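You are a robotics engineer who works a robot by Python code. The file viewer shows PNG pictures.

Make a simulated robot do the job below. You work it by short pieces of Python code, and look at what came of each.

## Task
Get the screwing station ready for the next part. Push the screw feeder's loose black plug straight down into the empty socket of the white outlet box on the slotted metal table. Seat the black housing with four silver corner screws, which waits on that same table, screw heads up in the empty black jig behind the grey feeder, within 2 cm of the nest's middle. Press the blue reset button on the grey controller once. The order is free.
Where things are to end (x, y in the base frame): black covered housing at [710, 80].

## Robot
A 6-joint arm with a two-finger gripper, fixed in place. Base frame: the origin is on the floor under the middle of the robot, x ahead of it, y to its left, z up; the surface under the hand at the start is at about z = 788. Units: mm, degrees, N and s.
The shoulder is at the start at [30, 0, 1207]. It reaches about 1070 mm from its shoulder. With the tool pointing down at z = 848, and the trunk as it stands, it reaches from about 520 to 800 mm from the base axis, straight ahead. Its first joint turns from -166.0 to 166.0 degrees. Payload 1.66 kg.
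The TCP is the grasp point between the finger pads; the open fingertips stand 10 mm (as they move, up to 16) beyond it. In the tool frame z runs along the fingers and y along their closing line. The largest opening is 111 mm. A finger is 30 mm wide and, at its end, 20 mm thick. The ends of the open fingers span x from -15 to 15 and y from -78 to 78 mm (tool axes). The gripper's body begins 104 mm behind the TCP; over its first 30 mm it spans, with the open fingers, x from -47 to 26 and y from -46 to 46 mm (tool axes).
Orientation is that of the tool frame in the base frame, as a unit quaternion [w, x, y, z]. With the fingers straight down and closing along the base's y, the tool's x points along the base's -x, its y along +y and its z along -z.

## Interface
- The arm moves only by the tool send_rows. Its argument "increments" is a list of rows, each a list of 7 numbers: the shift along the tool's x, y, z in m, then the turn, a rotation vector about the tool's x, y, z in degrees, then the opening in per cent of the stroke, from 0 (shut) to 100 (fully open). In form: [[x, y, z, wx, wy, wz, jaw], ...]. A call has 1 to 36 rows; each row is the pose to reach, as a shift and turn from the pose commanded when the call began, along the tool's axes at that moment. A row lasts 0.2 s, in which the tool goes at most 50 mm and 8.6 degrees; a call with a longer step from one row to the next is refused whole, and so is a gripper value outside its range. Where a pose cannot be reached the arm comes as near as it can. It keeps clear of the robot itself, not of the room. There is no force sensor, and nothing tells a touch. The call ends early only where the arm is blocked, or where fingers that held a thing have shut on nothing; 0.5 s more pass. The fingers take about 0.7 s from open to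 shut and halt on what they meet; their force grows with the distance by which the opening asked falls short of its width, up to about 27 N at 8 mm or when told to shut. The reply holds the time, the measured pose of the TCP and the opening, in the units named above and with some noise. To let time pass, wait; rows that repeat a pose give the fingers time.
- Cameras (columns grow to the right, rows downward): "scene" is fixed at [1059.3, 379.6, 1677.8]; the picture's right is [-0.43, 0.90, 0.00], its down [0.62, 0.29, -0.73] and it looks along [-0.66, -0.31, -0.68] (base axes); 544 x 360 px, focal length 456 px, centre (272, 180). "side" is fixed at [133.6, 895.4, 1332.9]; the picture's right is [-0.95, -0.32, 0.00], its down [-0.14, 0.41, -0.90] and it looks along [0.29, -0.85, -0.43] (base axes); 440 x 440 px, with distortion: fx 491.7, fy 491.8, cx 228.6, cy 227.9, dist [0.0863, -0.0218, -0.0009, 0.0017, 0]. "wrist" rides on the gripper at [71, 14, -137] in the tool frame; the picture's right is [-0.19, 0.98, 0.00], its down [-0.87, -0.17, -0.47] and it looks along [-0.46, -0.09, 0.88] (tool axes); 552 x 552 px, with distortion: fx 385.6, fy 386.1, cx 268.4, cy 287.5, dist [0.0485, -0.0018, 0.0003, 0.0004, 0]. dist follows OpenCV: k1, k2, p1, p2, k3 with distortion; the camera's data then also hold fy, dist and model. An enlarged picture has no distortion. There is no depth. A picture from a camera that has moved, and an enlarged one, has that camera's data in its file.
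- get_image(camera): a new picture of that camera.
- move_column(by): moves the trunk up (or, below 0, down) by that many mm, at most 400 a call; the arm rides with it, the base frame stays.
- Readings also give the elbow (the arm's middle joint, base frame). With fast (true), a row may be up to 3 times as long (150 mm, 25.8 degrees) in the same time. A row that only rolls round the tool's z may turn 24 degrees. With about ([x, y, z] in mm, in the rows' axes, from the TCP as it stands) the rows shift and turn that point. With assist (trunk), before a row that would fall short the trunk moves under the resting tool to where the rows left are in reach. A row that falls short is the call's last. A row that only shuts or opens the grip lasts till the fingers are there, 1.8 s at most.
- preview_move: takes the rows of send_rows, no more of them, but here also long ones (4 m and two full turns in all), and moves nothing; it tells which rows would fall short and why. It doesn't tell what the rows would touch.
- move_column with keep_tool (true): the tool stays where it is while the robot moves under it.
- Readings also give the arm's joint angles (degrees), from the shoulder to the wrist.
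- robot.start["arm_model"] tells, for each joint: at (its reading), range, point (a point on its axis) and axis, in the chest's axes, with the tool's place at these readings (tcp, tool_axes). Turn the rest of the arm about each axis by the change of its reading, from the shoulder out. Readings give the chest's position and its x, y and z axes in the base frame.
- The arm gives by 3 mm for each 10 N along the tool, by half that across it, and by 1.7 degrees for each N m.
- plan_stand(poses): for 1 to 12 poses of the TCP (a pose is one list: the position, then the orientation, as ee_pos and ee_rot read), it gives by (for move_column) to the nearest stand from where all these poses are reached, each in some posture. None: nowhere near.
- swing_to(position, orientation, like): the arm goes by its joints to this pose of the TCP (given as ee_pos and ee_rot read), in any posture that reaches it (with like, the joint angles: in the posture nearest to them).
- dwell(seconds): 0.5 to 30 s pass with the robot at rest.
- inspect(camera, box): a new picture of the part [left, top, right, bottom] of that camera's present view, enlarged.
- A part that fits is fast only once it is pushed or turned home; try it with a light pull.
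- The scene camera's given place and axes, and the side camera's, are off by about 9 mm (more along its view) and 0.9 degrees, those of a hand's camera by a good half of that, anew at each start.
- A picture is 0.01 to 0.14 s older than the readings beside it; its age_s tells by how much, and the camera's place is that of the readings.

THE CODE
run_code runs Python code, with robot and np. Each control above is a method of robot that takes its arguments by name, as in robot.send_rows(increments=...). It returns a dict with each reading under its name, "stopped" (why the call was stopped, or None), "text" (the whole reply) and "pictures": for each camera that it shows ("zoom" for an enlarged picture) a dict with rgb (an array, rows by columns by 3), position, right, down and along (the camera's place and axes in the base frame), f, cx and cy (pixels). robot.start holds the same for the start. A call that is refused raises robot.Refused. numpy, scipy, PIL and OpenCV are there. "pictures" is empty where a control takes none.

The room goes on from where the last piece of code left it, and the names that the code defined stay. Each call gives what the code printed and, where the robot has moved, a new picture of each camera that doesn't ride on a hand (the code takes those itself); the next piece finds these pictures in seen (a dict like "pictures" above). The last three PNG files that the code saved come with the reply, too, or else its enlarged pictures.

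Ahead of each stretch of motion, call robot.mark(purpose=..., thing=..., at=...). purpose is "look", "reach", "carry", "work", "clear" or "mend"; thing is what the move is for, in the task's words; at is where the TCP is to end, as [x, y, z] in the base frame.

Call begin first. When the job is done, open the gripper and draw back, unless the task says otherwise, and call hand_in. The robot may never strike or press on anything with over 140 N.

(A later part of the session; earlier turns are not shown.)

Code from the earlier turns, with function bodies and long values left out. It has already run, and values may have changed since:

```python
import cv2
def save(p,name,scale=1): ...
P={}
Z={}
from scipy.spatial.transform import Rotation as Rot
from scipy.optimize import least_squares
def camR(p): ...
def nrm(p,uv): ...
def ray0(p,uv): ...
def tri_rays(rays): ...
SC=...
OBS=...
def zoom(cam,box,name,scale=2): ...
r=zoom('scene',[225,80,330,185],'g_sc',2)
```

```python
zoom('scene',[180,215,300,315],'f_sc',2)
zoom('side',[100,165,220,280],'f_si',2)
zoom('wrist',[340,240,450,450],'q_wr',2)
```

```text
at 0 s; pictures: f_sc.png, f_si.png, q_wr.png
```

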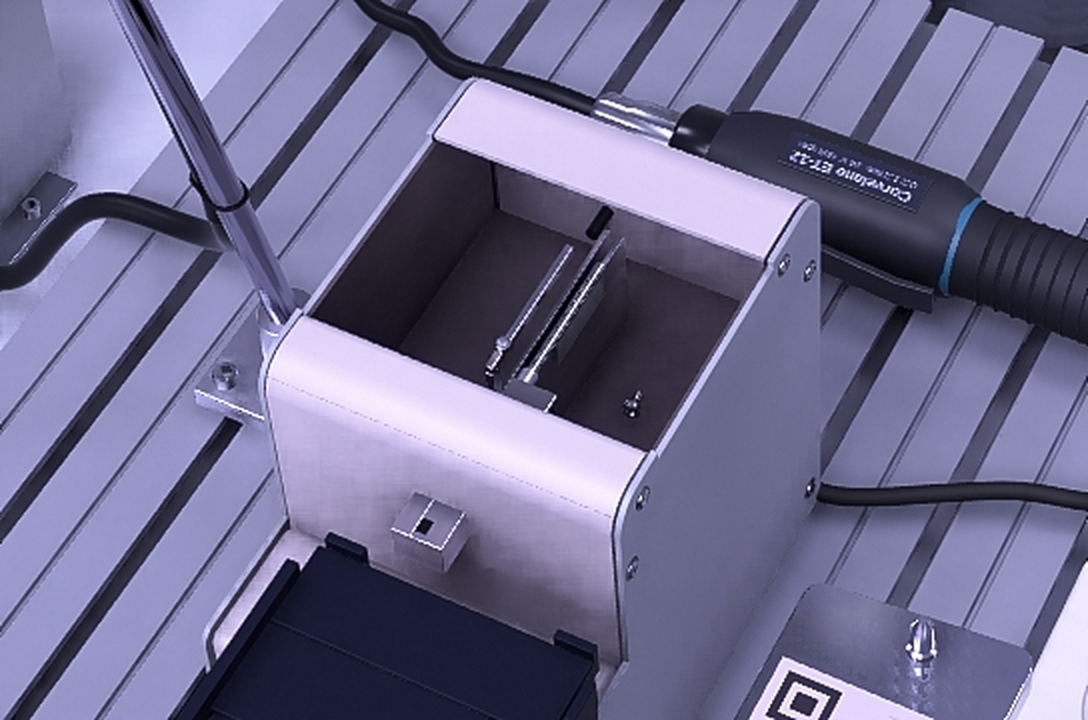

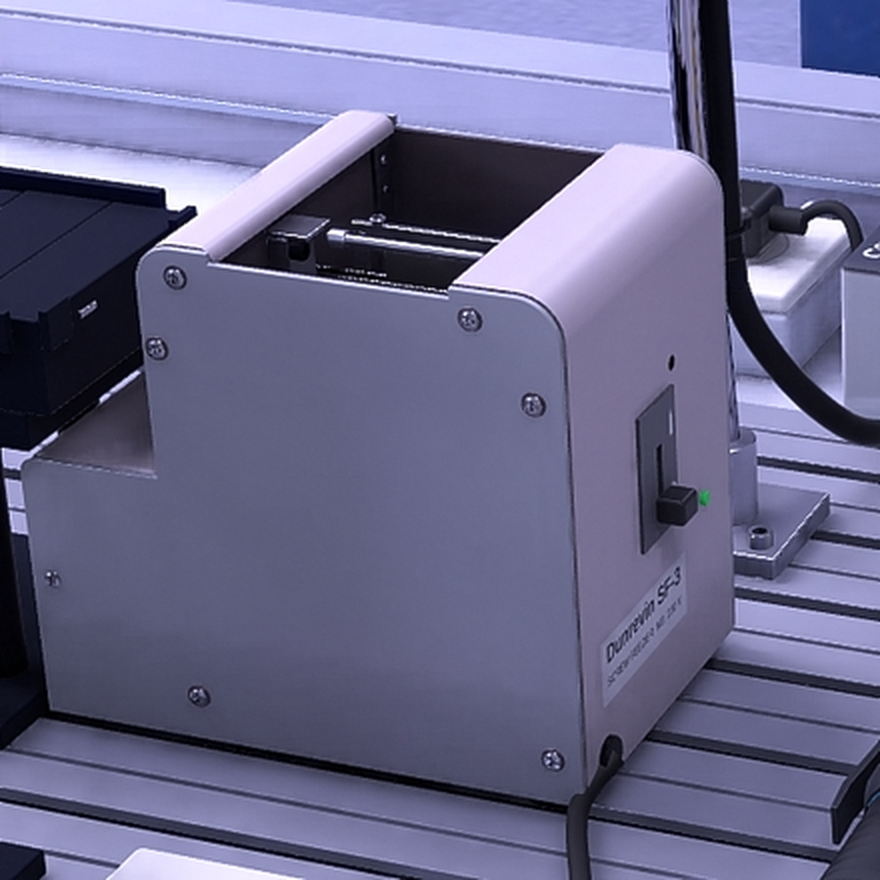

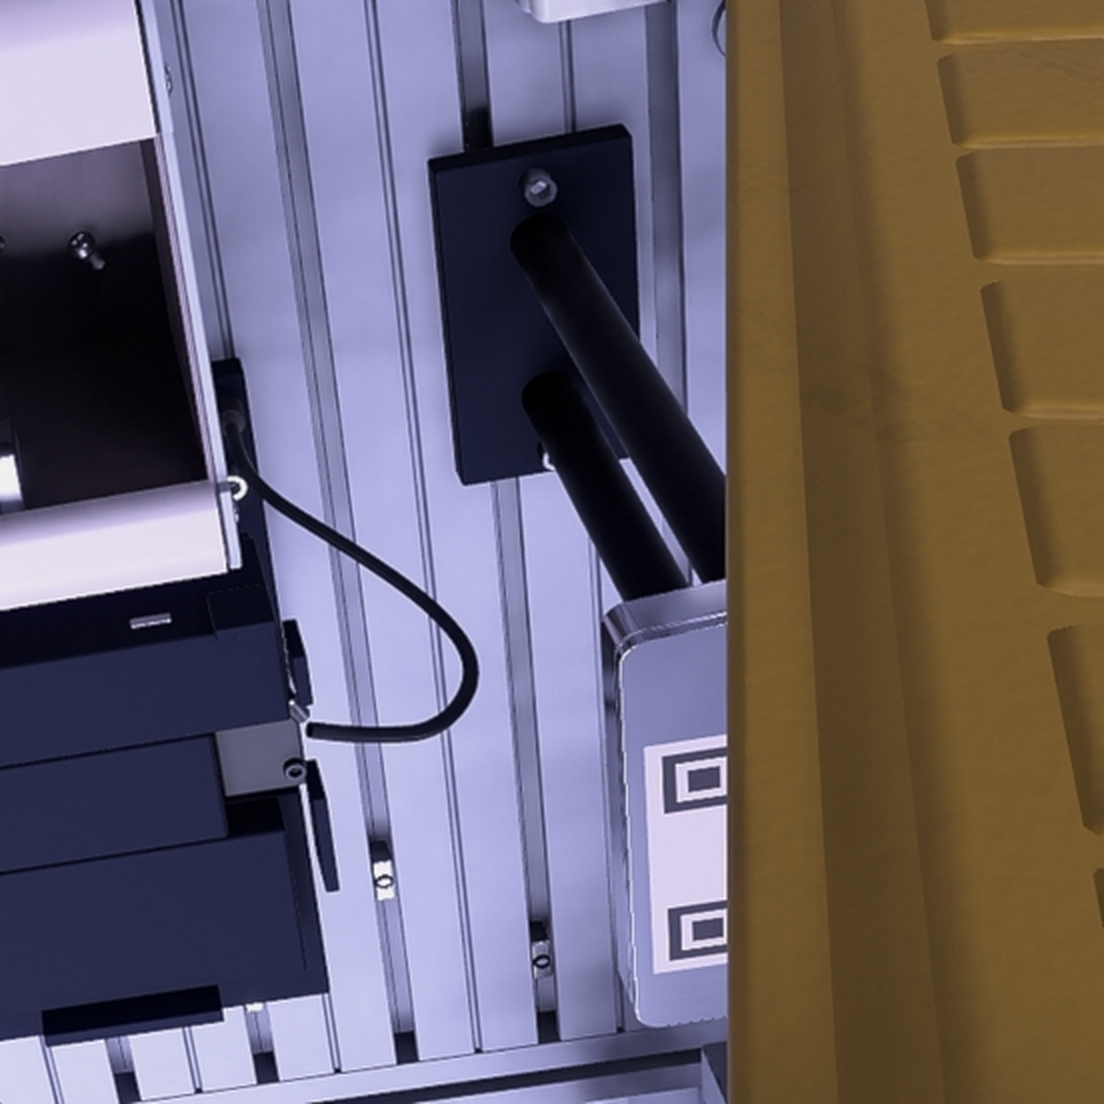

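```python
OBS.update({
'gs1':[('g_sc',663,186),('g_si',162,141)],
'gs2':[('g_sc',713,124),('g_si',283,145)],
'gs3':[('g_sc',661,269),('g_si',166,249)],
'gs4':[('g_sc',710,206),('g_si',285,254)],
'gs5':[('g_sc',675,280),('g_si',193,283)],
'gs6':[('g_sc',701,245),('g_si',257,286)],
'qr1':[('jig_sc',773,256),('jig_si',188,191),('q_wr',702,779)],
'qr2':[('jig_sc',717,364),('jig_si',85,175),('q_wr',706,930)],
'fs1':[('f_sc',643,498),('f_si',175,277)],
'fs2':[('f_sc',632,567),('f_si',156,348)],
'fs3':[('f_sc',783,265),('f_si',470,319),('f_wr',892,473)],
'fs4':[('f_sc',811,270),('f_si',534,405)],
'fs5':[('f_sc',810,488),('f_si',553,760)],
'ft1':[('f_sc',435,139),('f_si',615,146),('f_wr',205,653)],
'ft2':[('f_sc',765,261),('f_si',450,286),('f_wr',878,529)],
'ft3':[('f_sc',645,453),('f_si',209,249),('f_wr',938,889)],
'ft4':[('f_sc',304,316),('f_si',391,117),('f_wr',326,992)],
'rail':[('f_sc',502,343),('f_si',377,217),('f_wr',587,830)],
'post':[('sc0',251,700),('jig_si',180,29),('wr0',484,973)],
'cals':[('p_si',92,189),('q_wr',540,190)],
'poles':[('f_si',759,530),('f_wr',60,293)],
'fhole':[('f_si',671,362),('f_wr',418,317)],
'led':[('f_si',705,497),('f_wr',343,241)],
'jscrew':[('jig_sc',533,343),('jig_wr',659,388)],
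})
for n in Z:
    if Z[n]['cam']=='wrist': Z[n]['frame']='f0'
CAMS=['scene','side','wrist']
COR={c:np.zeros(6) for c in CAMS}; FCOR={}
def pose(p,cor=None,fcor=None):
    cor=COR if cor is None else cor; fcor=FCOR if fcor is None else fcor
    if '_R' not in p: p['_R']=camR(p)
    R=p['_R']; c=cor[p['cam']].copy()
    if p.get('frame') in fcor: c=c+fcor[p['frame']]
    return np.array(p['position'],float)+R@c[:3], R@Rot.from_rotvec(np.radians(c[3:])).as_matrix()
def ray(n,u,v):
    p=Z[n];o,R=pose(p);q=nrm(p,(u/SC[n],v/SC[n]));d=R@np.array([q[0],q[1],1]);return o,d/np.linalg.norm(d)
def tri(obs): return tri_rays([ray(*o) for o in obs])
def onz(n,u,v,z):
    o,d=ray(n,u,v);return o+d*(z-o[2])/d[2]
def proj(n,X):
    p=Z[n];o,R=pose(p);q=(np.atleast_2d(X)-o)@R
    if 'dist' in p:
        K=np.array([[p['f'],0,p['cx']],[0,p.get('fy',p['f']),p['cy']],[0,0,1]])
        uv=cv2.projectPoints(q.astype(float),np.zeros(3),np.zeros(3),K,np.array(p['dist']))[0].reshape(-1,2)
    else: uv=q[:,:2]/q[:,2:]*p['f']+[p['cx'],p['cy']]
    return uv*SC[n]
def extra(X):
    r=[]
    for g in [('hs1','hs4'),('hs2','hs3'),('cc1','cc2'),('cc1','cc3'),('ft1','ft2'),('ft3','ft4'),('qr1','qr2'),('holeA','holeB'),('gs1','gs2'),('gs3','gs4'),('fs1','fs3')]:
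        r.append((X[g[0]][2]-X[g[1]][2])/0.7)
    m=np.mean([X['gs%d'%i] for i in range(1,5)],0)
    r+= [(m[0]-457.6)/1,(m[1]-88.7-46)/1.5]
    return r
def BA(verbose=True):
    global PTS
    keys=list(OBS); frames=sorted({Z[o[0]]['frame'] for k in keys for o in OBS[k] if 'frame' in Z[o[0]]})
    X0=np.array([tri(OBS[k])[0] for k in keys])
    names=sorted({o[0] for k in keys for o in OBS[k]})
    data={n:[] for n in names}
    for i,k in enumerate(keys):
        for n,u,v in OBS[k]: data[n].append((i,*nrm(Z[n],(u/SC[n],v/SC[n]))))
    data={n:np.array(d) for n,d in data.items()}
    nf=len(frames)
    def unpack(x):
        return {c:x[6*i:6*i+6] for i,c in enumerate(CAMS)},{f:x[18+6*i:24+6*i] for i,f in enumerate(frames)},x[18+6*nf:].reshape(-1,3)
    def res(x,det=False):
        cor,fc,X=unpack(x);r=[];D={}
        for n in names:
            o,R=pose(Z[n],cor,fc);d=data[n];q=(X[d[:,0].astype(int)]-o)@R
            e=(q[:,:2]/q[:,2:]-d[:,1:])*Z[n]['f']*SC[n]
            r.append(e.ravel()/1.3)
            for i,ee in zip(d[:,0],e): D.setdefault(keys[int(i)],[]).append(round(float(np.linalg.norm(ee)),1))
        for c in ['scene','side']: r.append(cor[c]/[8,8,14,.8,.8,.8])
        r.append(cor['wrist']/[4,4,7,.45,.45,.45])
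        for f in frames: r.append(fc[f]/[.4,.4,.4,.08,.08,.08])
        r.append(np.array(extra(dict(zip(keys,X)))))
        return D if det else np.concatenate(r)
    x0=np.concatenate([COR[c] for c in CAMS]+[FCOR.get(f,np.zeros(6)) for f in frames]+[X0.ravel()])
    s=least_squares(res,x0,loss='soft_l1',f_scale=2,x_scale='jac')
    cor,fc,X=unpack(s.x);COR.update(cor);FCOR.update(fc);PTS=dict(zip(keys,X))
    sd=np.sqrt(np.diag(np.linalg.inv(s.jac.T@s.jac)));sc,sf,sX=unpack(sd)
    print('cost',s.cost)
    for c in CAMS: print(c,COR[c],'+-',sc[c])
    for f in frames: print(f,FCOR[f])
    D=res(s.x,True)
    if verbose:
        for k,sx in zip(keys,sX): print(k,PTS[k],'+-',sx,D[k])
BA()
```

```text
cost 51.323635173303416
scene [ 2.49 -6.41 -5.59  0.54 -0.86 -0.17] +- [4.07 4.61 9.78 0.21 0.27 0.25]
side [ 0.41  2.62  0.02 -0.68 -0.5  -0.16] +- [4.51 5.62 9.5  0.19 0.29 0.24]
wrist [ 2.9   3.77 10.45 -0.2  -0.04  0.62] +- [1.78 2.62 4.69 0.22 0.26 0.29]
f0 [ 0.03  0.03  0.03 -0.01 -0.    0.02]
holeA [549.74 243.93 831.52] +- [2.2 2.5 6.8] [0.3, 0.3, 0.3]
holeB [549.71 262.85 831.66] +- [2.23 2.63 6.79] [0.3, 0.2]
dot [730.04  54.87 933.72] +- [3.54 2.57 6.24] [0.3, 1.7, 0.8]
tip [405.87 292.61 818.69] +- [2.12 2.86 6.89] [0.5, 0.7, 1.3]
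hs1 [325.96 415.9  880.6 ] +- [2.68 3.89 6.41] [0.3, 0.1]
hs2 [325.7  485.06 875.75] +- [2.9  4.58 6.44] [0.3, 0.1]
hs3 [408.43 485.59 875.9 ] +- [2.57 4.52 6.42] [0.8, 0.4]
hs4 [408.6  416.23 880.58] +- [2.31 3.82 6.39] [0.5, 0.3]
blue [ 457.05 -366.58  823.94] +- [3.28 6.44 7.5 ] [0.2, 0.2]
estop [ 452.9  -411.57  846.51] +- [3.44 6.93 7.4 ] [0.2, 0.2]
power [ 458.51 -269.83  826.3 ] +- [2.86 5.36 7.34] [0.0, 0.0]
tabB [549.46 303.31 805.34] +- [2.37 2.97 6.98] [0.8, 0.6]
cc1 [ 564.3  -236.26  815.36] +- [3.   5.03 7.42] [0.6, 1.1]
cc2 [ 428.22 -236.79  815.73] +- [2.79 5.03 7.4 ] [1.2, 0.8]
cc3 [ 566.49 -432.71  815.91] +- [3.78 7.26 7.56] [0.8, 0.8]
holdscrew [ 347.83 -330.63  723.01] +- [3.56 6.23 8.31] [0.1, 0.1]
gs1 [ 472.63  134.32 1266.07] +- [1.03 1.44 5.16] [0.3, 0.2]
gs2 [ 442.04  134.25 1265.94] +- [1.03 1.44 5.16] [0.0, 0.1]
gs3 [ 472.66  134.47 1242.09] +- [1.03 1.44 5.14] [0.0, 0.0]
gs4 [ 442.14  134.42 1242.  ] +- [1.03 1.44 5.15] [0.1, 0.1]
gs5 [ 465.63  135.35 1234.71] +- [1.04 1.46 5.14] [0.3, 0.3]
gs6 [ 449.12  135.25 1234.71] +- [1.04 1.46 5.14] [0.1, 0.1]
qr1 [672.46 194.97 978.99] +- [2.89 2.2  5.85] [1.2, 1.5, 0.3]
qr2 [709.99 195.2  979.14] +- [3.27 2.31 5.86] [0.5, 0.9, 0.7]
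fs1 [619.25 122.26 949.55] +- [2.41 2.05 6.05] [0.4, 0.3]
fs2 [627.19 122.28 927.69] +- [2.52 2.12 6.2 ] [0.6, 0.6]
fs3 [533.42 122.15 949.93] +- [1.76 1.9  6.04] [1.0, 4.3, 2.0]
fs4 [515.36 122.05 927.51] +- [1.72 1.97 6.19] [0.2, 0.2]
fs5 [515.88 121.85 819.56] +- [2.   2.26 6.98] [0.5, 0.4]
ft1 [539.72  11.49 956.32] +- [1.9  2.42 6.08] [3.3, 0.2, 1.2]
ft2 [539.34 118.61 956.69] +- [1.78 1.9  6.01] [2.1, 0.4, 1.1]
ft3 [609.6  118.96 955.45] +- [2.33 2.03 6.04] [3.1, 7.7, 5.2]
ft4 [610.03  12.07 955.05] +- [2.42 2.51 6.09] [2.1, 5.8, 5.2]
rail [590.    62.56 947.63] +- [2.2  2.17 6.1 ] [0.1, 0.5, 0.3]
post [828.95 -17.72 941.05] +- [4.67 3.36 6.34] [0.3, 0.3, 0.5]
cals [642.46 214.92 813.02] +- [2.9  2.55 6.99] [0.5, 0.6]
poles [519.23 -38.72 812.17] +- [2.24 3.07 7.18] [0.2, 0.1]
fhole [507.59  50.43 910.17] +- [1.79 2.21 6.36] [0.1, 0.1]
led [506.68  32.31 859.53] +- [1.94 2.43 6.74] [0.7, 0.4]
jscrew [703.36 128.44 929.17] +- [3.25 2.3  6.21] [1.2, 0.6]
at 0 s; pictures: none, as the robot has not moved
```

```python
T0=np.array([457.6,88.7,1123.0])
for sy in (1,-1):
  for y,z in ((78,-5),(57,-10)):
    for x in (15,-15):
        X=T0+[x,sy*y,z]
        print(X,proj('g_sc',X),proj('g_si',X),proj('wr0',X))
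print('cam',proj('g_si',Z['wr0']['position']),proj('g_si',pose(Z['wr0'])[0]),pose(Z['wr0'])[0])
print('tab corners',tri([('p_sc',600,466),('p_si',290,574)]),tri([('p_sc',577,527),('p_si',202,557)]))
print('pins',tri([('p_sc',787,338),('p_si',477,748)]),tri([('p_sc',717,337),('p_wr',248,590)]))
```

```text
[ 472.6  166.7 1118. ] [[759.08 680.19]] [[134.29 795.79]] [[939.94 533.39]]
[ 442.6  166.7 1118. ] [[801.08 613.74]] [[246.71 806.19]] [[948.27 379.78]]
[ 472.6  145.7 1113. ] [[686.81 671.31]] [[169.46 794.7 ]] [[818.85 541.99]]
[ 442.6  145.7 1113. ] [[729.95 605.84]] [[279.52 804.84]] [[814.52 397.17]]
[ 472.6   10.7 1118. ] [[252.86 521.17]] [[358.61 661.09]] [[178.85 668.21]]
[ 442.6   10.7 1118. ] [[303.49 461.89]] [[457.27 668.75]] [[113.37 542.45]]
[ 472.6   31.7 1113. ] [[318.46 555.02]] [[332.48 694.74]] [[281.56 637.99]]
[ 442.6   31.7 1113. ] [[367.85 494.78]] [[432.55 702.85]] [[227.28 512.16]]
cam [[556.47 162.17]] [[519.66 195.18]] [ 394.29  103.11 1253.65]
tab corners (array([539.27, 308.74, 802.29]), [0.15, 0.15]) (array([558.52, 309.12, 802.09]), [0.1, 0.1])
pins (array([480.37, 342.11, 801.38]), [0.19, 0.19]) (array([488.33, 324.47, 800.43]), [0.66, 0.66])
at 0 s; pictures: none, as the robot has not moved
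```

```python
def dens(pts,n=30):
    pts=np.array(pts,float);return np.concatenate([np.linspace(a,b,n,endpoint=False) for a,b in zip(pts[:-1],pts[1:])])
cs=[(528,410),(500,378),(440,335),(395,290),(350,200),(320,100),(290,0)]
ci=dens([(580,505),(567,450),(560,385),(551,330),(548,290),(535,235),(528,150),(524,80),(527,0),(530,-200)])
for u,v in cs:
    best=min((tri([('sc0',u,v),('si0',*q)]) for q in ci),key=lambda t:t[1][0]);print('cable',best)
pi_=dens([(397,450),(390,330),(386,265),(383,100),(385,0)])
for u,v in [(405,520),(335,375),(290,280),(237,150),(200,0)]:
    best=min((tri([('sc0',u,v),('si0',*q)]) for q in pi_),key=lambda t:t[1][0]);print('pole',best)
# jig
for nm,o in {
'wall-y far top':[('jig_sc',209,341),('jig_si',267,117),('jig_wr',195,711)],
'wall-y near top':[('jig_sc',349,139),('jig_si',462,142),('jig_wr',98,358)],
'floor notch near':[('jig_sc',514,268),('jig_wr',548,340)],
'floor notch far':[('jig_sc',468,345),('jig_wr',572,474)],
'floor +y far':[('jig_sc',428,480),('jig_wr',674,647)],
'floor +y notchfar':[('jig_sc',500,362),('jig_wr',646,466)],
'floor +y notchnear':[('jig_sc',559,290),('jig_wr',651,321)],
'seam1 -y':[('jig_sc',333,188),('jig_si',421,150),('jig_wr',133,406)],
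'seam2 -y':[('jig_sc',282,262),('jig_si',348,141),('jig_wr',178,537)],
'far wall -y top':[('jig_sc',243,409),('jig_si',205,133),('jig_wr',334,745)],
'far wall +y top':[('jig_sc',360,463),('jig_wr',566,713)],
'near tab -y':[('jig_sc',409,127),('jig_wr',178,274)],
'near tab +y':[('jig_sc',568,198),('jig_si',362,243),('jig_wr',557,211)],
'+y wall far':[('jig_sc',496,411),('jig_wr',709,545)],
'+y wall far2':[('jig_sc',541,341),('jig_wr',692,424)],
'lever':[('jig_sc',567,285),('jig_wr',668,316)],
}.items(): print(nm,*tri(o))
```

```text
cable (array([311.75, -13.55, 821.25]), [0.21, 0.21])
cable (array([337.17, -38.78, 891.73]), [0.1, 0.1])
cable (array([ 368.82, -100.44,  965.06]), [0.11, 0.11])
cable (array([ 394.47, -137.63, 1039.7 ]), [0.01, 0.01])
cable (array([ 420.76, -157.61, 1169.61]), [0.33, 0.33])
cable (array([ 427.91, -166.41, 1282.39]), [0.52, 0.52])
cable (array([ 432.34, -175.08, 1378.15]), [0.21, 0.21])
pole (array([540.23, -59.22, 829.46]), [0.34, 0.34])
pole (array([ 560.94,  -97.01, 1063.87]), [0.62, 0.62])
pole (array([ 567.99, -118.66, 1180.13]), [0.59, 0.59])
pole (array([ 568.2 , -143.62, 1297.65]), [8.42, 8.42])
pole (array([ 555.65, -162.98, 1351.96]), [66.27, 66.27])
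wall-y far top [749.52  43.97 938.02] [0.41, 0.74, 0.72]
wall-y near top [670.41  43.48 937.83] [0.44, 0.94, 0.84]
floor notch near [685.83 112.32 933.49] [0.24, 0.24]
floor notch far [714.46 112.63 933.53] [0.3, 0.3]
floor +y far [756.57 124.32 933.86] [0.05, 0.05]
floor +y notchfar [715.13 124.32 933.64] [0.12, 0.12]
floor +y notchnear [686.01 128.38 932.74] [0.07, 0.07]
seam1 -y [685.59  46.27 933.46] [0.72, 0.65, 0.5]
seam2 -y [714.89  47.19 933.62] [0.32, 0.54, 0.52]
far wall -y top [762.62  65.01 937.62] [0.25, 0.89, 0.8]
far wall +y top [762.66 105.08 938.68] [0.45, 0.45]
near tab -y [658.24  58.57 937.2 ] [0.02, 0.02]
near tab +y [660.73 117.9  933.51] [3.69, 4.32, 1.28]
+y wall far [730.84 132.24 937.09] [0.13, 0.13]
+y wall far2 [705.04 132.53 936.18] [0.45, 0.45]
lever [684.2  130.64 934.37] [0.26, 0.26]
at 0 s; pictures: none, as the robot has not moved
```

```python
zoom('scene',[345,270,400,330],'p2_sc',2)
zoom('side',[112,290,185,363],'p2_si',2.5)
zoom('scene',[35,240,100,300],'o_sc',2)
```

```text
at 0 s; pictures: p2_sc.png, p2_si.png, o_sc.png
```

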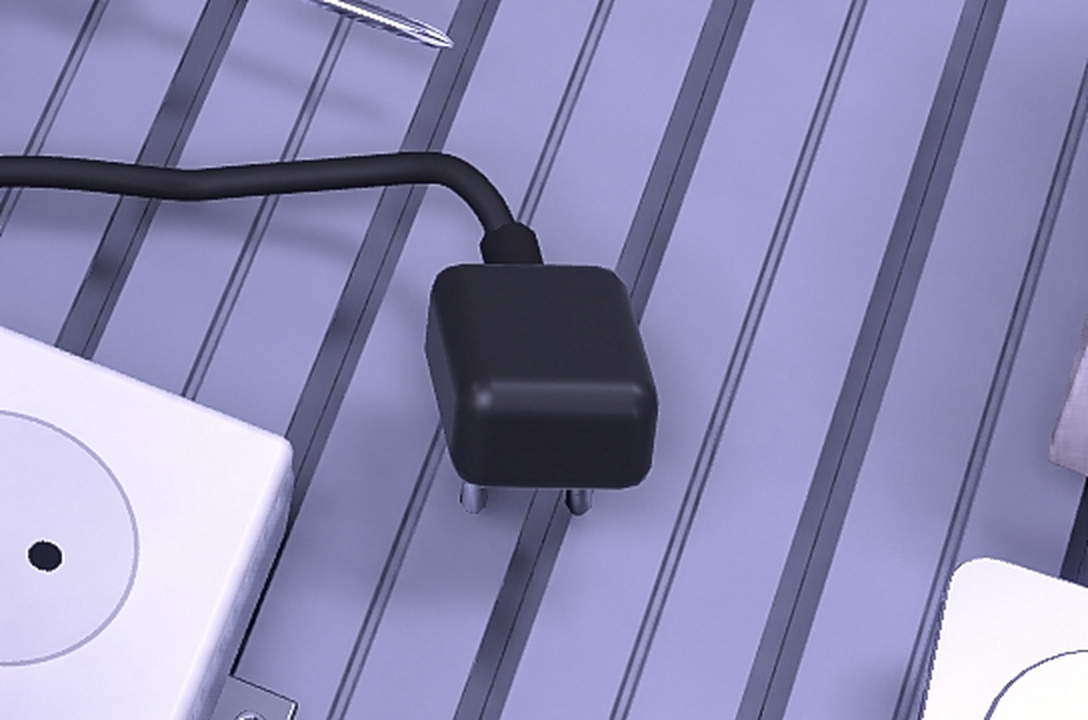

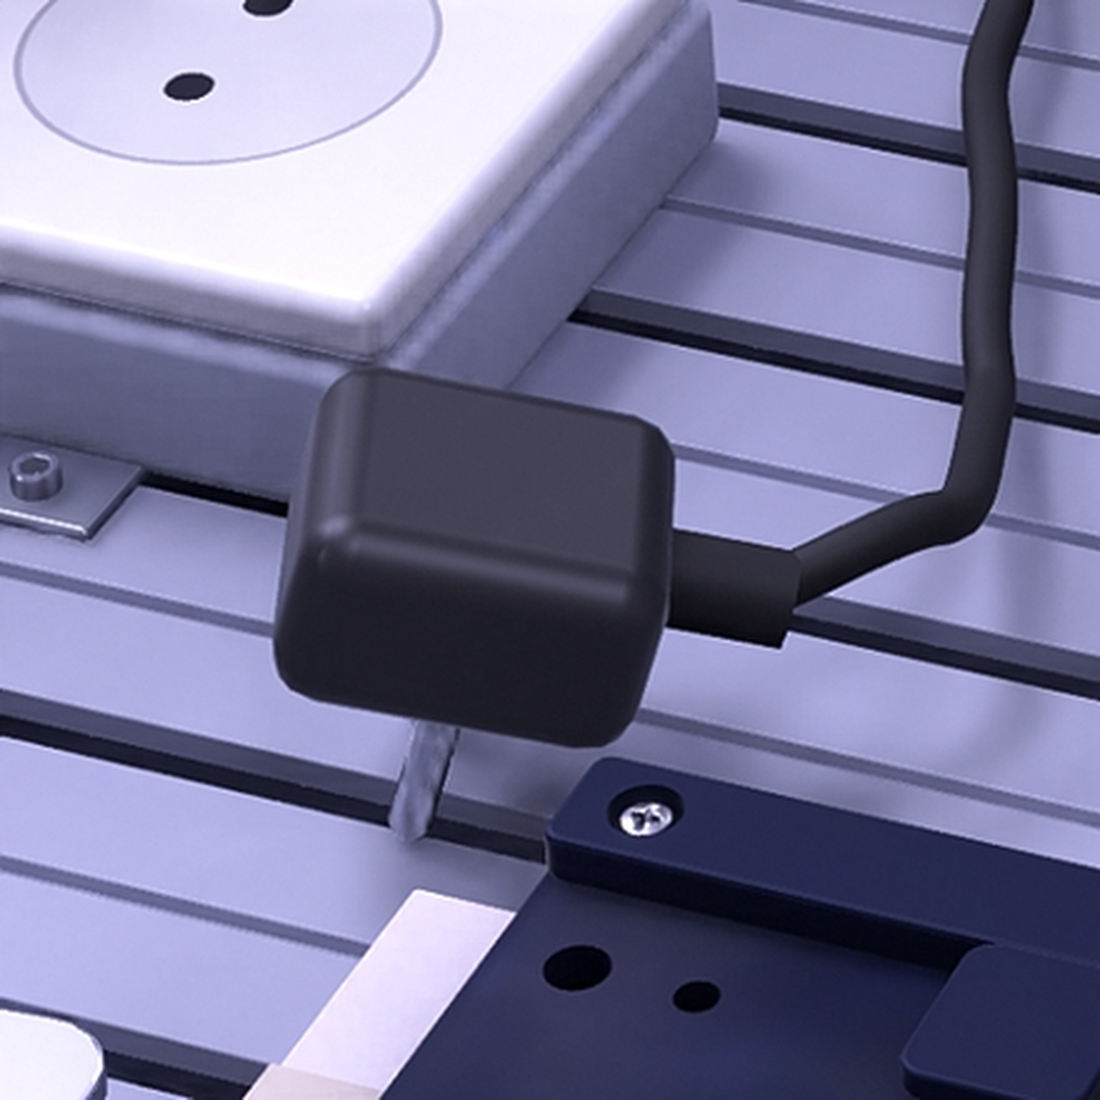

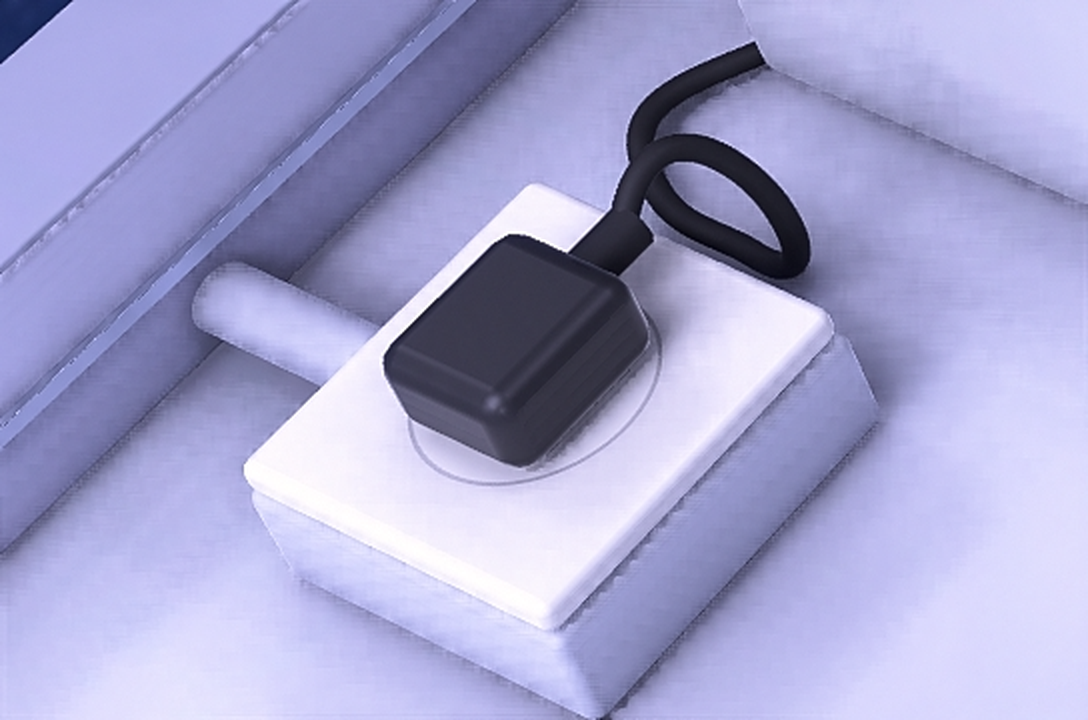

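```python
from scipy.spatial import ConvexHull
from scipy.ndimage import map_coordinates, gaussian_filter
from PIL import ImageDraw
SIL={'p2_sc':[(460,265),(600,266),(625,283),(642,335),(657,400),(655,445),(648,475),(625,488),(540,487),(470,484),(452,465),(437,405),(426,345),(430,295),(440,272)],
'p2_si':[(360,368),(500,391),(635,415),(668,440),(674,490),(650,675),(632,728),(600,746),(440,722),(310,697),(280,675),(274,630),(290,520),(322,400),(338,377)],
'p_wr':[(520,236),(555,255),(625,370),(696,490),(697,525),(665,565),(560,635),(450,704),(370,729),(330,715),(260,600),(195,485),(200,440),(230,412),(300,363),(410,287),(485,245)]}
def fib(n):
    i=np.arange(n)+.5;ph=np.arccos(1-2*i/n);th=np.pi*(1+5**.5)*i
    return np.c_[np.cos(th)*np.sin(ph),np.sin(th)*np.sin(ph),np.cos(ph)]
SPH=fib(1500)
def rbox(h,r): return np.sign(SPH)*(np.array(h)-r)+SPH*r
def Rypr(a): return Rot.from_euler('ZYX',a,degrees=True).as_matrix()
def hull_d(uv,pts):
    H=ConvexHull(uv);return (np.array(pts,float)@H.equations[:,:2].T+H.equations[:,2]).max(1)
def plug_res(x,SIL):
    W=rbox(x[6:9],x[9])@Rypr(x[3:6]).T+x[:3]
    return np.concatenate([hull_d(proj(n,W),p) for n,p in SIL.items()])
s=least_squares(plug_res,[478,330,830,24,-15,0,19,17,13,5],args=(SIL,),diff_step=None,loss='soft_l1')
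print(s.x,np.abs(s.fun).mean(),s.fun)
PL=s.x
Rp=Rypr(PL[3:6])
for o in ([('p2_sc',578,507),('p2_si',408,830)],[('p2_sc',473,506),('p_wr',253,590)]):
    X=tri(o);print(X,Rp.T@(X[0]-PL[:3]))
```

```text
[476.24 329.49 829.92  24.73 -17.5    0.55  19.82  17.69  11.77   5.79] 1.0628220265572772 [-1.98 -1.27  1.33  2.6  -0.46  2.12  2.14  0.45 -0.32  0.39  0.23  0.55 -1.15 -0.66 -0.93  0.7   0.26  2.09 -0.46 -1.72 -0.64  1.85 -0.48 -0.38
 -1.3   0.94  1.5  -0.7  -1.49  1.25 -0.06 -3.73 -0.83  1.2  -0.01 -1.67  0.68 -0.43 -0.99 -0.28  0.5  -0.76  1.3   0.29  1.64  2.93 -0.28]
(array([480.54, 342.17, 801.36]), [0.02, 0.02]) [  0.19   9.43 -30.1 ]
(array([488.5 , 324.65, 800.76]), [0.4, 0.4]) [ -0.08  -9.82 -30.45]
at 0 s; pictures: none, as the robot has not moved
```

```python
from scipy.spatial.transform import Slerp
RD=np.diag([-1.,1,-1])
def q2R(q): return Rot.from_quat([q[1],q[2],q[3],q[0]]).as_matrix()
def R2q(R): q=Rot.from_matrix(R).as_quat(); return [float(q[3]),float(q[0]),float(q[1]),float(q[2])]
CMD={'p':np.array([457.6,88.7,1122.9]),'R':RD.copy(),'j':100.}
def pz(p,R): return [float(v) for v in p]+R2q(R)
def row(p,R,j):
    return [float(v) for v in np.r_[CMD['R'].T@(np.array(p)-CMD['p'])/1000,Rot.from_matrix(CMD['R'].T@R).as_rotvec(degrees=True),np.clip(j,0,100)]]
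def plan(wps,v=40,w=7,smooth=25,nmin=2):
    """wps: list of (p,R,jaw); rounded corners, eased timing; v mm and w deg per row at most"""
    W=[(CMD['p'],CMD['R'],CMD['j'])]+[(np.array(p,float),R,j) for p,R,j in wps]
    S=[]
    for a,b in zip(W[:-1],W[1:]):
        ang=np.degrees(Rot.from_matrix(a[1].T@b[1]).magnitude())
        n=max(int(max(np.linalg.norm(b[0]-a[0]),ang*v/w)*2),4)
        t=np.arange(n)/n
        rr=Slerp([0,1],Rot.from_matrix([a[1],b[1]]))(t)
        rv=(Rot.from_matrix(CMD['R']).inv()*rr).as_rotvec(degrees=True)
        S.append(np.c_[a[0]+np.outer(t,b[0]-a[0]),rv,a[2]+t*(b[2]-a[2])])
    last=np.r_[W[-1][0],Rot.from_matrix(CMD['R'].T@W[-1][1]).as_rotvec(degrees=True),W[-1][2]]
    S=np.vstack(S+[last])
    if len(wps)>1 and smooth:
        k=min(int(smooth*2*3),len(S)-1)
        ext=np.vstack([2*S[0]-S[k:0:-1],S,2*S[-1]-S[-2:-k-2:-1]])
        from scipy.ndimage import gaussian_filter1d
        S=gaussian_filter1d(ext,k/3,axis=0,truncate=3)[k:-k]
    ds=np.maximum(np.linalg.norm(np.diff(S[:,:3],axis=0),axis=1)/v,np.linalg.norm(np.diff(S[:,3:6],axis=0),axis=1)/w)+1e-9
    s=np.r_[0,np.cumsum(ds)]
    n=nmin
    while True:
        i=np.arange(n)+.5; prof=np.minimum(1,np.minimum(i,n-i)/2.0)
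        if prof.sum()>=s[-1]: break
        n+=1
    st=np.cumsum(prof)/prof.sum()*s[-1]
    out=np.array([np.interp(st,s,S[:,c]) for c in range(7)]).T; out[-1]=last
    return [(o[:3],CMD['R']@Rot.from_rotvec(o[3:6],degrees=True).as_matrix(),o[6]) for o in out]
LOG=[]
def run(path,**kw):
    global LAST
    r=robot.send_rows(increments=[row(*a) for a in path],**kw)
    LAST=r
    print(r['text']); 
    if r['stopped'] is None:
        CMD.update(p=np.array(path[-1][0],float),R=path[-1][1],j=float(path[-1][2]))
    else: print('STOPPED',r['stopped'])
    print('cmd',CMD['p'],'err',np.array(r['ee_pos'])-CMD['p'],Rot.from_matrix(q2R(r['ee_rot'])@CMD['R'].T).as_rotvec(degrees=True))
    LOG.append((dict(CMD),r))
    return r
def prev(path): print(len(path),robot.preview_move(increments=[row(*a) for a in path])['text'])
Rg=Rypr([24.7,-17.5,0])@RD
ax=-Rg[:,2]
prev(plan([(PL[:3]+ax*90,Rg,60),(PL[:3]+ax*4,Rg,60)]))
print(robot.plan_stand(poses=[pz(PL[:3]-ax*10,Rg),pz([550,253,830],RD),pz([367,450,860],RD),pz([710,85,930],RD),pz([457,-367,820],RD),pz([300,-100,1150],RD)])['text'])
```

```text
12 would fall short: row 11, 12 (row 11: joint 3 at its end (1 is at the shoulder); short by 20.0 mm and 0.0 degrees; the last pose is in reach with the trunk moved by -50.0 mm; with assist the robot looks for a place from which the rows are in reach)
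by: -100.0
at 0 s; pictures: scene, side
```

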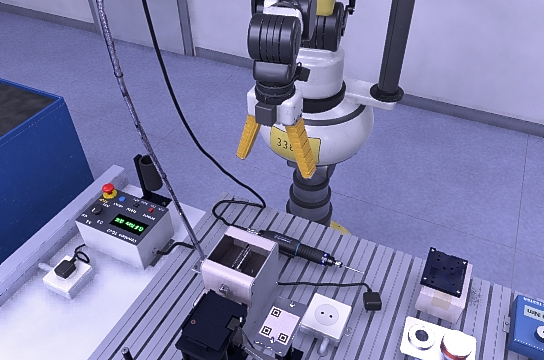

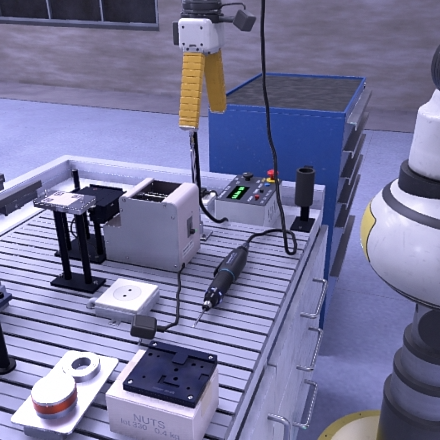

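```python
robot.mark(purpose='reach',thing="screw feeder's black plug",at=[475,329,834])
r=robot.move_column(by=-100); print(r['text'])
CMD['p']=CMD['p']+[0,0,-100]
FR={}
def wpic(name,frame,box=None,scale=2):
    if box is None:
        p=robot.get_image(camera='wrist')['pictures']['wrist'];Z[name]=p;SC[name]=scale;p['cam']='wrist';save(p,name+'.png',scale)
    else: zoom('wrist',box,name,scale)
    Z[name]['frame']=frame
wpic('wr1','f1')
print(Z['wr1']['position'],Z['wr1']['along'])
```

```text
time_s: 1.8
ee_pos: [457.1, 88.0, 1022.2]
ee_rot: [0.0, 0.0, 1.0, -0.001]
gripper_width: 110.8
joint angles: [-11.7, 8.7, 0.0, 126.1, 0.0, 90.0, 11.7]
elbow: [84.5, 9.8, 1475.4]
trunk travel left (down, up): [-105.0, 485.0]
chest position: [-0.3, -0.1, 1106.7]
chest axes: [[1.0, 0.0, -0.0001], [0.0, 1.0, 0.0], [0.0001, 0.0, 1.0]]
[ 386.5  102.8 1160.5] [ 0.46 -0.09 -0.88]
at 2 s; pictures: scene, side, wr1.png
```

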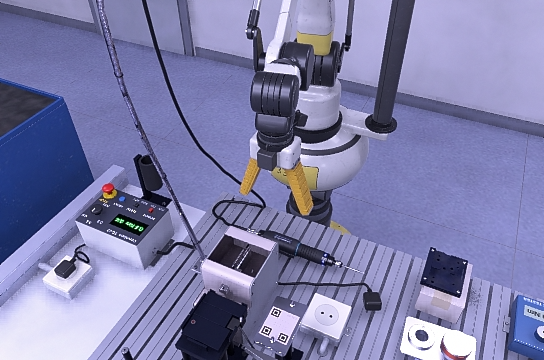

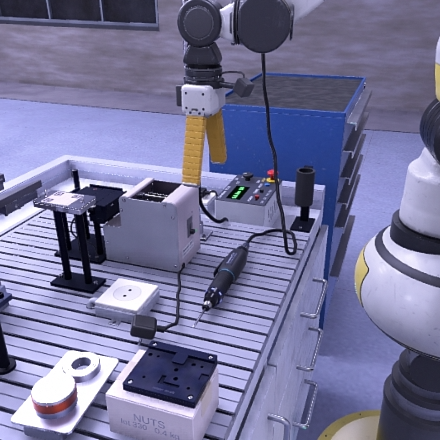

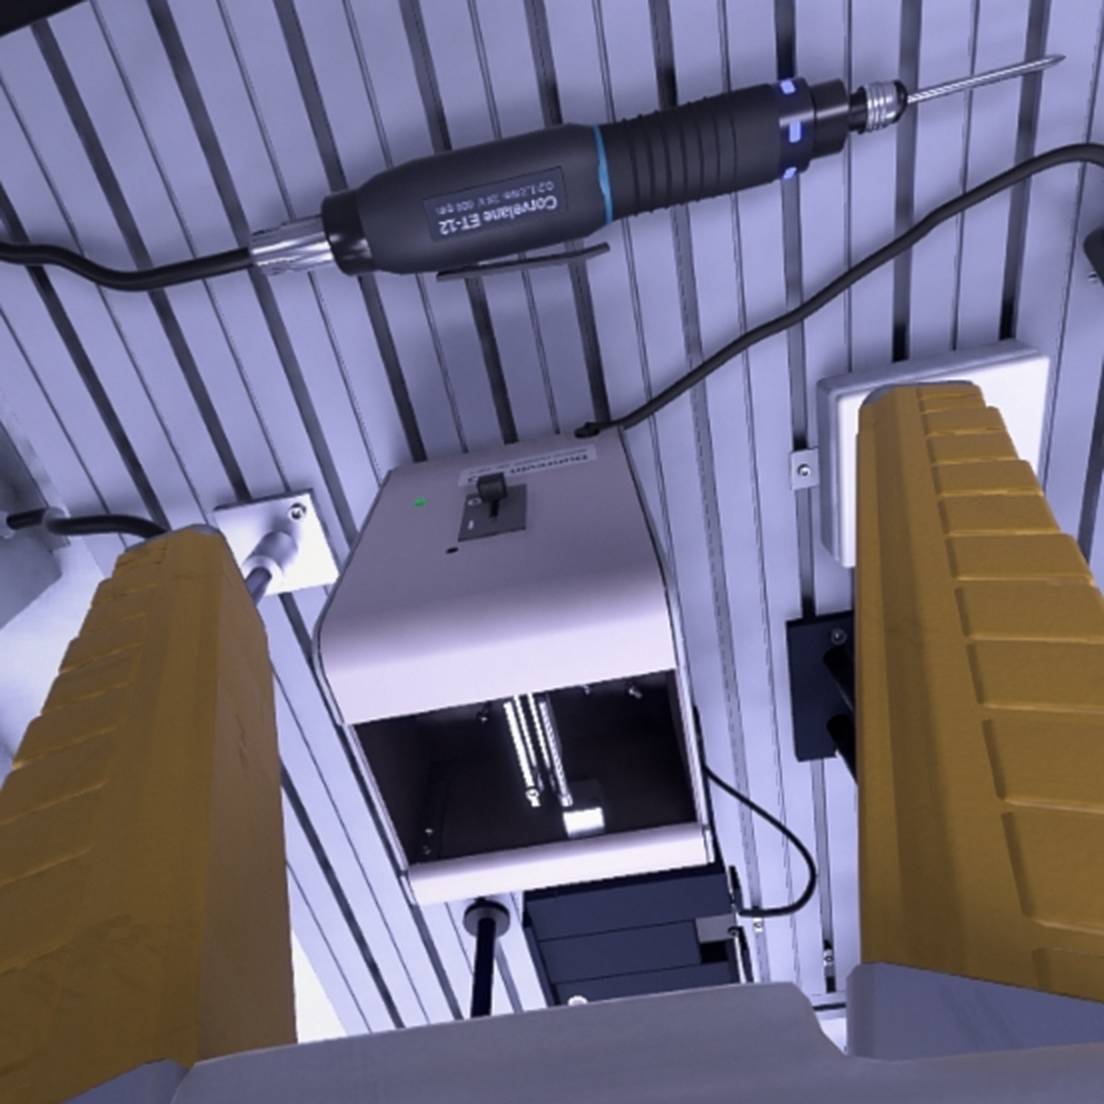

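```python
wpic('f1a','f1',[135,200,430,495])
print(Z['f1a']['position'])
zoom('scene',[225,120,330,225],'g1_sc',2)
zoom('side',[160,62,290,197],'g1_si',2)
r=robot.get_image(camera='wrist');print(r.keys(),r['pictures']['wrist']['position'])
```

```text
[ 386.5  102.8 1160.5]
dict_keys(['stopped', 'text', 'taken', 'pictures']) [ 386.5  102.8 1160.5]
at 2 s; pictures: f1a.png, g1_sc.png, g1_si.png
```

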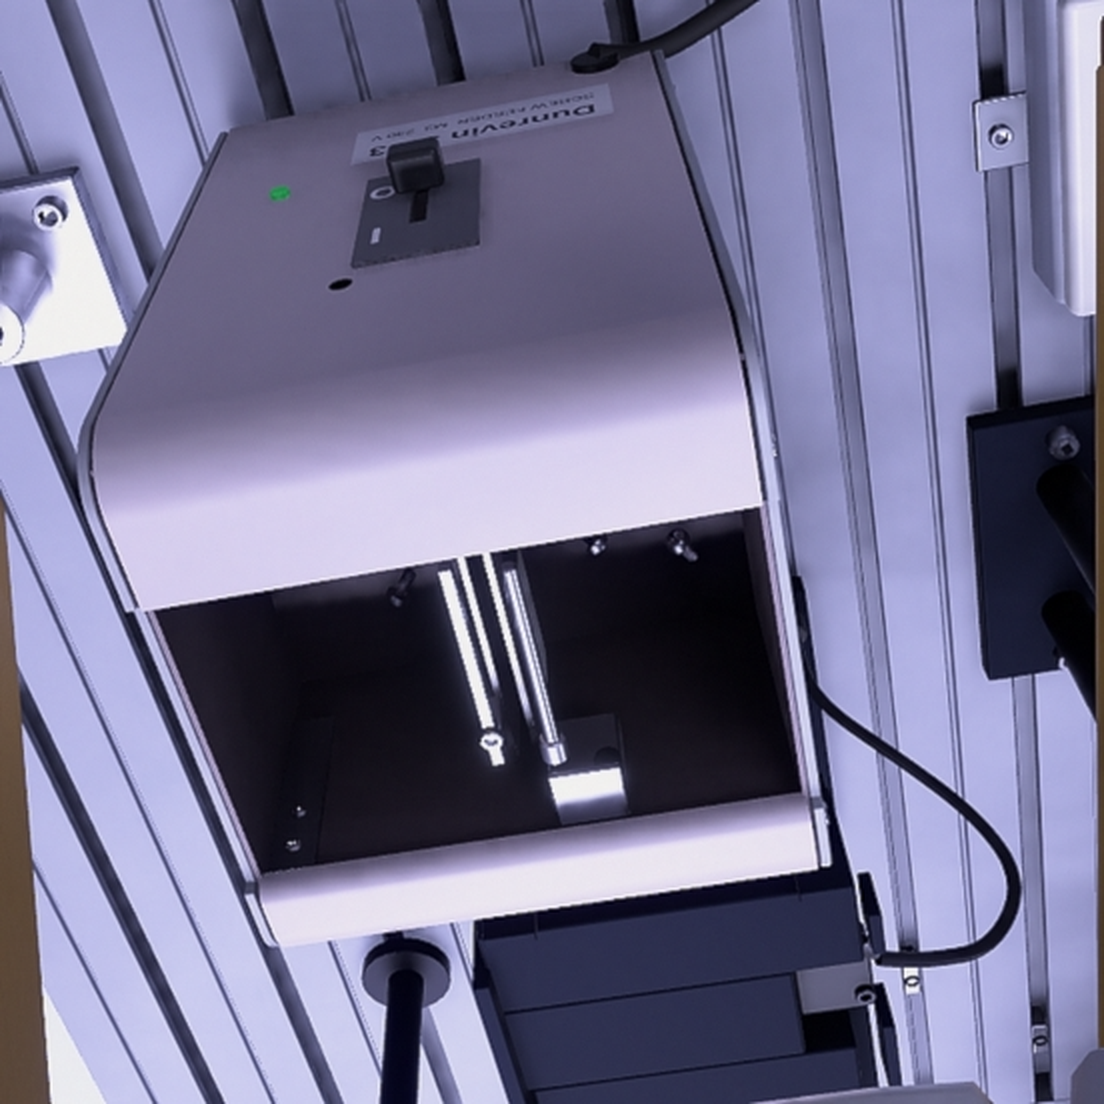

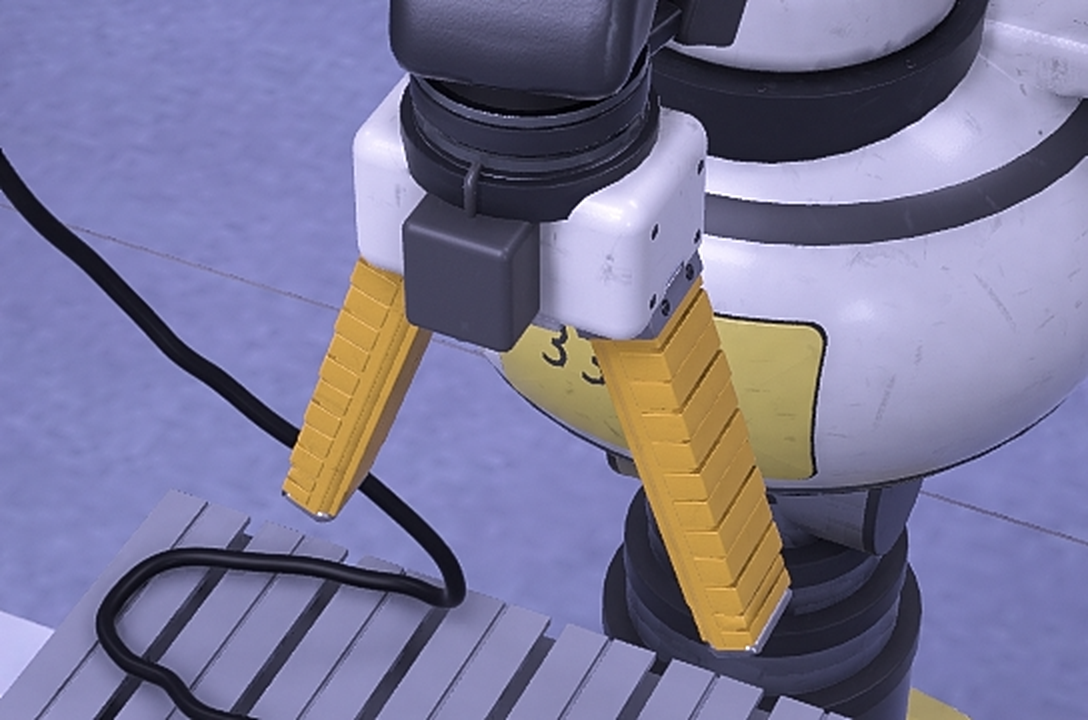

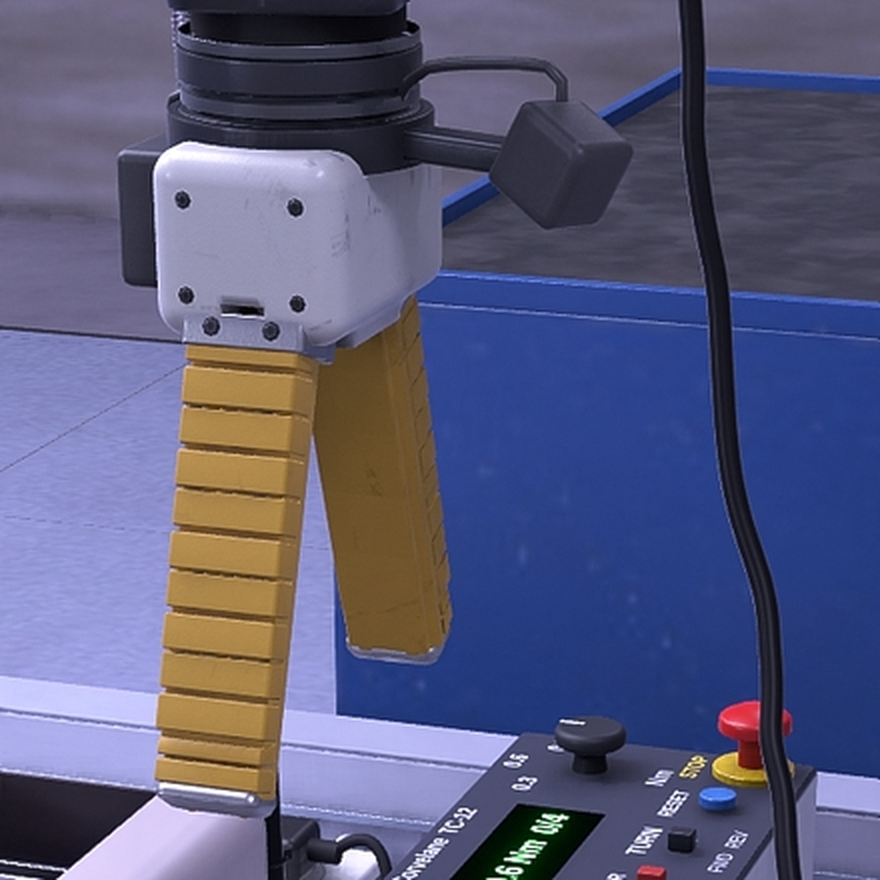

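```python
def add(name,d):
    for k,(u,v) in d.items():
        OBS[k]=[o for o in OBS.get(k,[]) if o[0]!=name]+[(name,u,v)]
add('f1a',{'poles':(48,216),'led':(280,193),'fhole':(340,285),'ft1':(135,611),'ft2':(762,505),'rail':(491,743),'cals':(1064,447),'jscrew':(866,996),'tabA':(1001,137),'nut1':(911,981),'nut2':(1040,1041)})
add('s_wr',{'tabA':(55,492)}); add('q_wr',{'nut1':(384,882),'nut2':(542,961)})
add('wr1',{'tip':(1065,58)})
add('g1_sc',{'gs1':(655,232),'gs2':(700,167),'gs3':(653,302),'gs4':(697,236)})
add('g1_si',{'gs1':(182,199),'gs2':(295,207),'gs3':(185,295),'gs4':(297,303)})
for k in ['gs5','gs6','ft3','ft4']: OBS.pop(k)
OBS['fs3']=OBS['fs3'][:2]
for n in ['g_sc','g_si']: Z[n]['frame']='f0'
for n in ['g1_sc','g1_si']: Z[n]['frame']='f1'
FR={'f0':(np.array([457.3,88.4,1123.1]),RD),'f1':(np.array([457.3,88.4,1022.9]),RD)}
HEp=np.array([71.,14,-137.3]); HER=RD.T@Rot.from_matrix([camR(Z['wr0']),camR(Z['wr1'])]).mean().as_matrix()
CMD['p']=np.array([457.3,88.4,1022.9])
robot.mark(purpose='reach',thing="screw feeder's black plug",at=[475,329,834])
path=plan([(PL[:3]+ax*165+[0,-40,10],Rypr([21,-15,0])@RD,65),(PL[:3]+ax*80,Rg,58)],smooth=30)
for a in path: print(a[0],round(a[2]))
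prev(path)
r=run(path)
wpic('wr2','f2')
```

```text
[ 456.04   97.07 1021.67] 98
[ 452.28  123.07 1017.98] 93
[ 447.25  157.73 1013.05] 87
[ 442.23  192.4  1008.11] 80
[ 437.51  226.98 1002.41] 73
[435.33 260.02 990.57] 67
[439.45 284.66 965.95] 63
[446.71 302.61 936.37] 60
[452.46 315.24 913.76] 59
[454.39 319.44 906.22] 58
10 every row is in reach
time_s: 4.2
ee_pos: [454.2, 319.9, 905.7]
ee_rot: [0.146, -0.21, 0.966, 0.032]
gripper_width: 64.4
joint angles: [-39.0, 28.1, 0.0, 147.8, -4.6, 73.4, 15.2]
elbow: [165.6, 109.4, 1436.5]
joints allow a turn about the tool's z of: [150.0, -180.0]
trunk travel left (down, up): [-105.0, 485.0]
chest position: [-0.2, -0.1, 1106.6]
chest axes: [[1.0, 0.0, -0.0002], [0.0, 1.0, 0.0], [0.0002, 0.0, 1.0]]
cmd [454.39 319.44 906.22] err [-0.19  0.46 -0.52] [-0.1   0.29 -0.17]
at 4 s; pictures: scene, side, wr2.png
```

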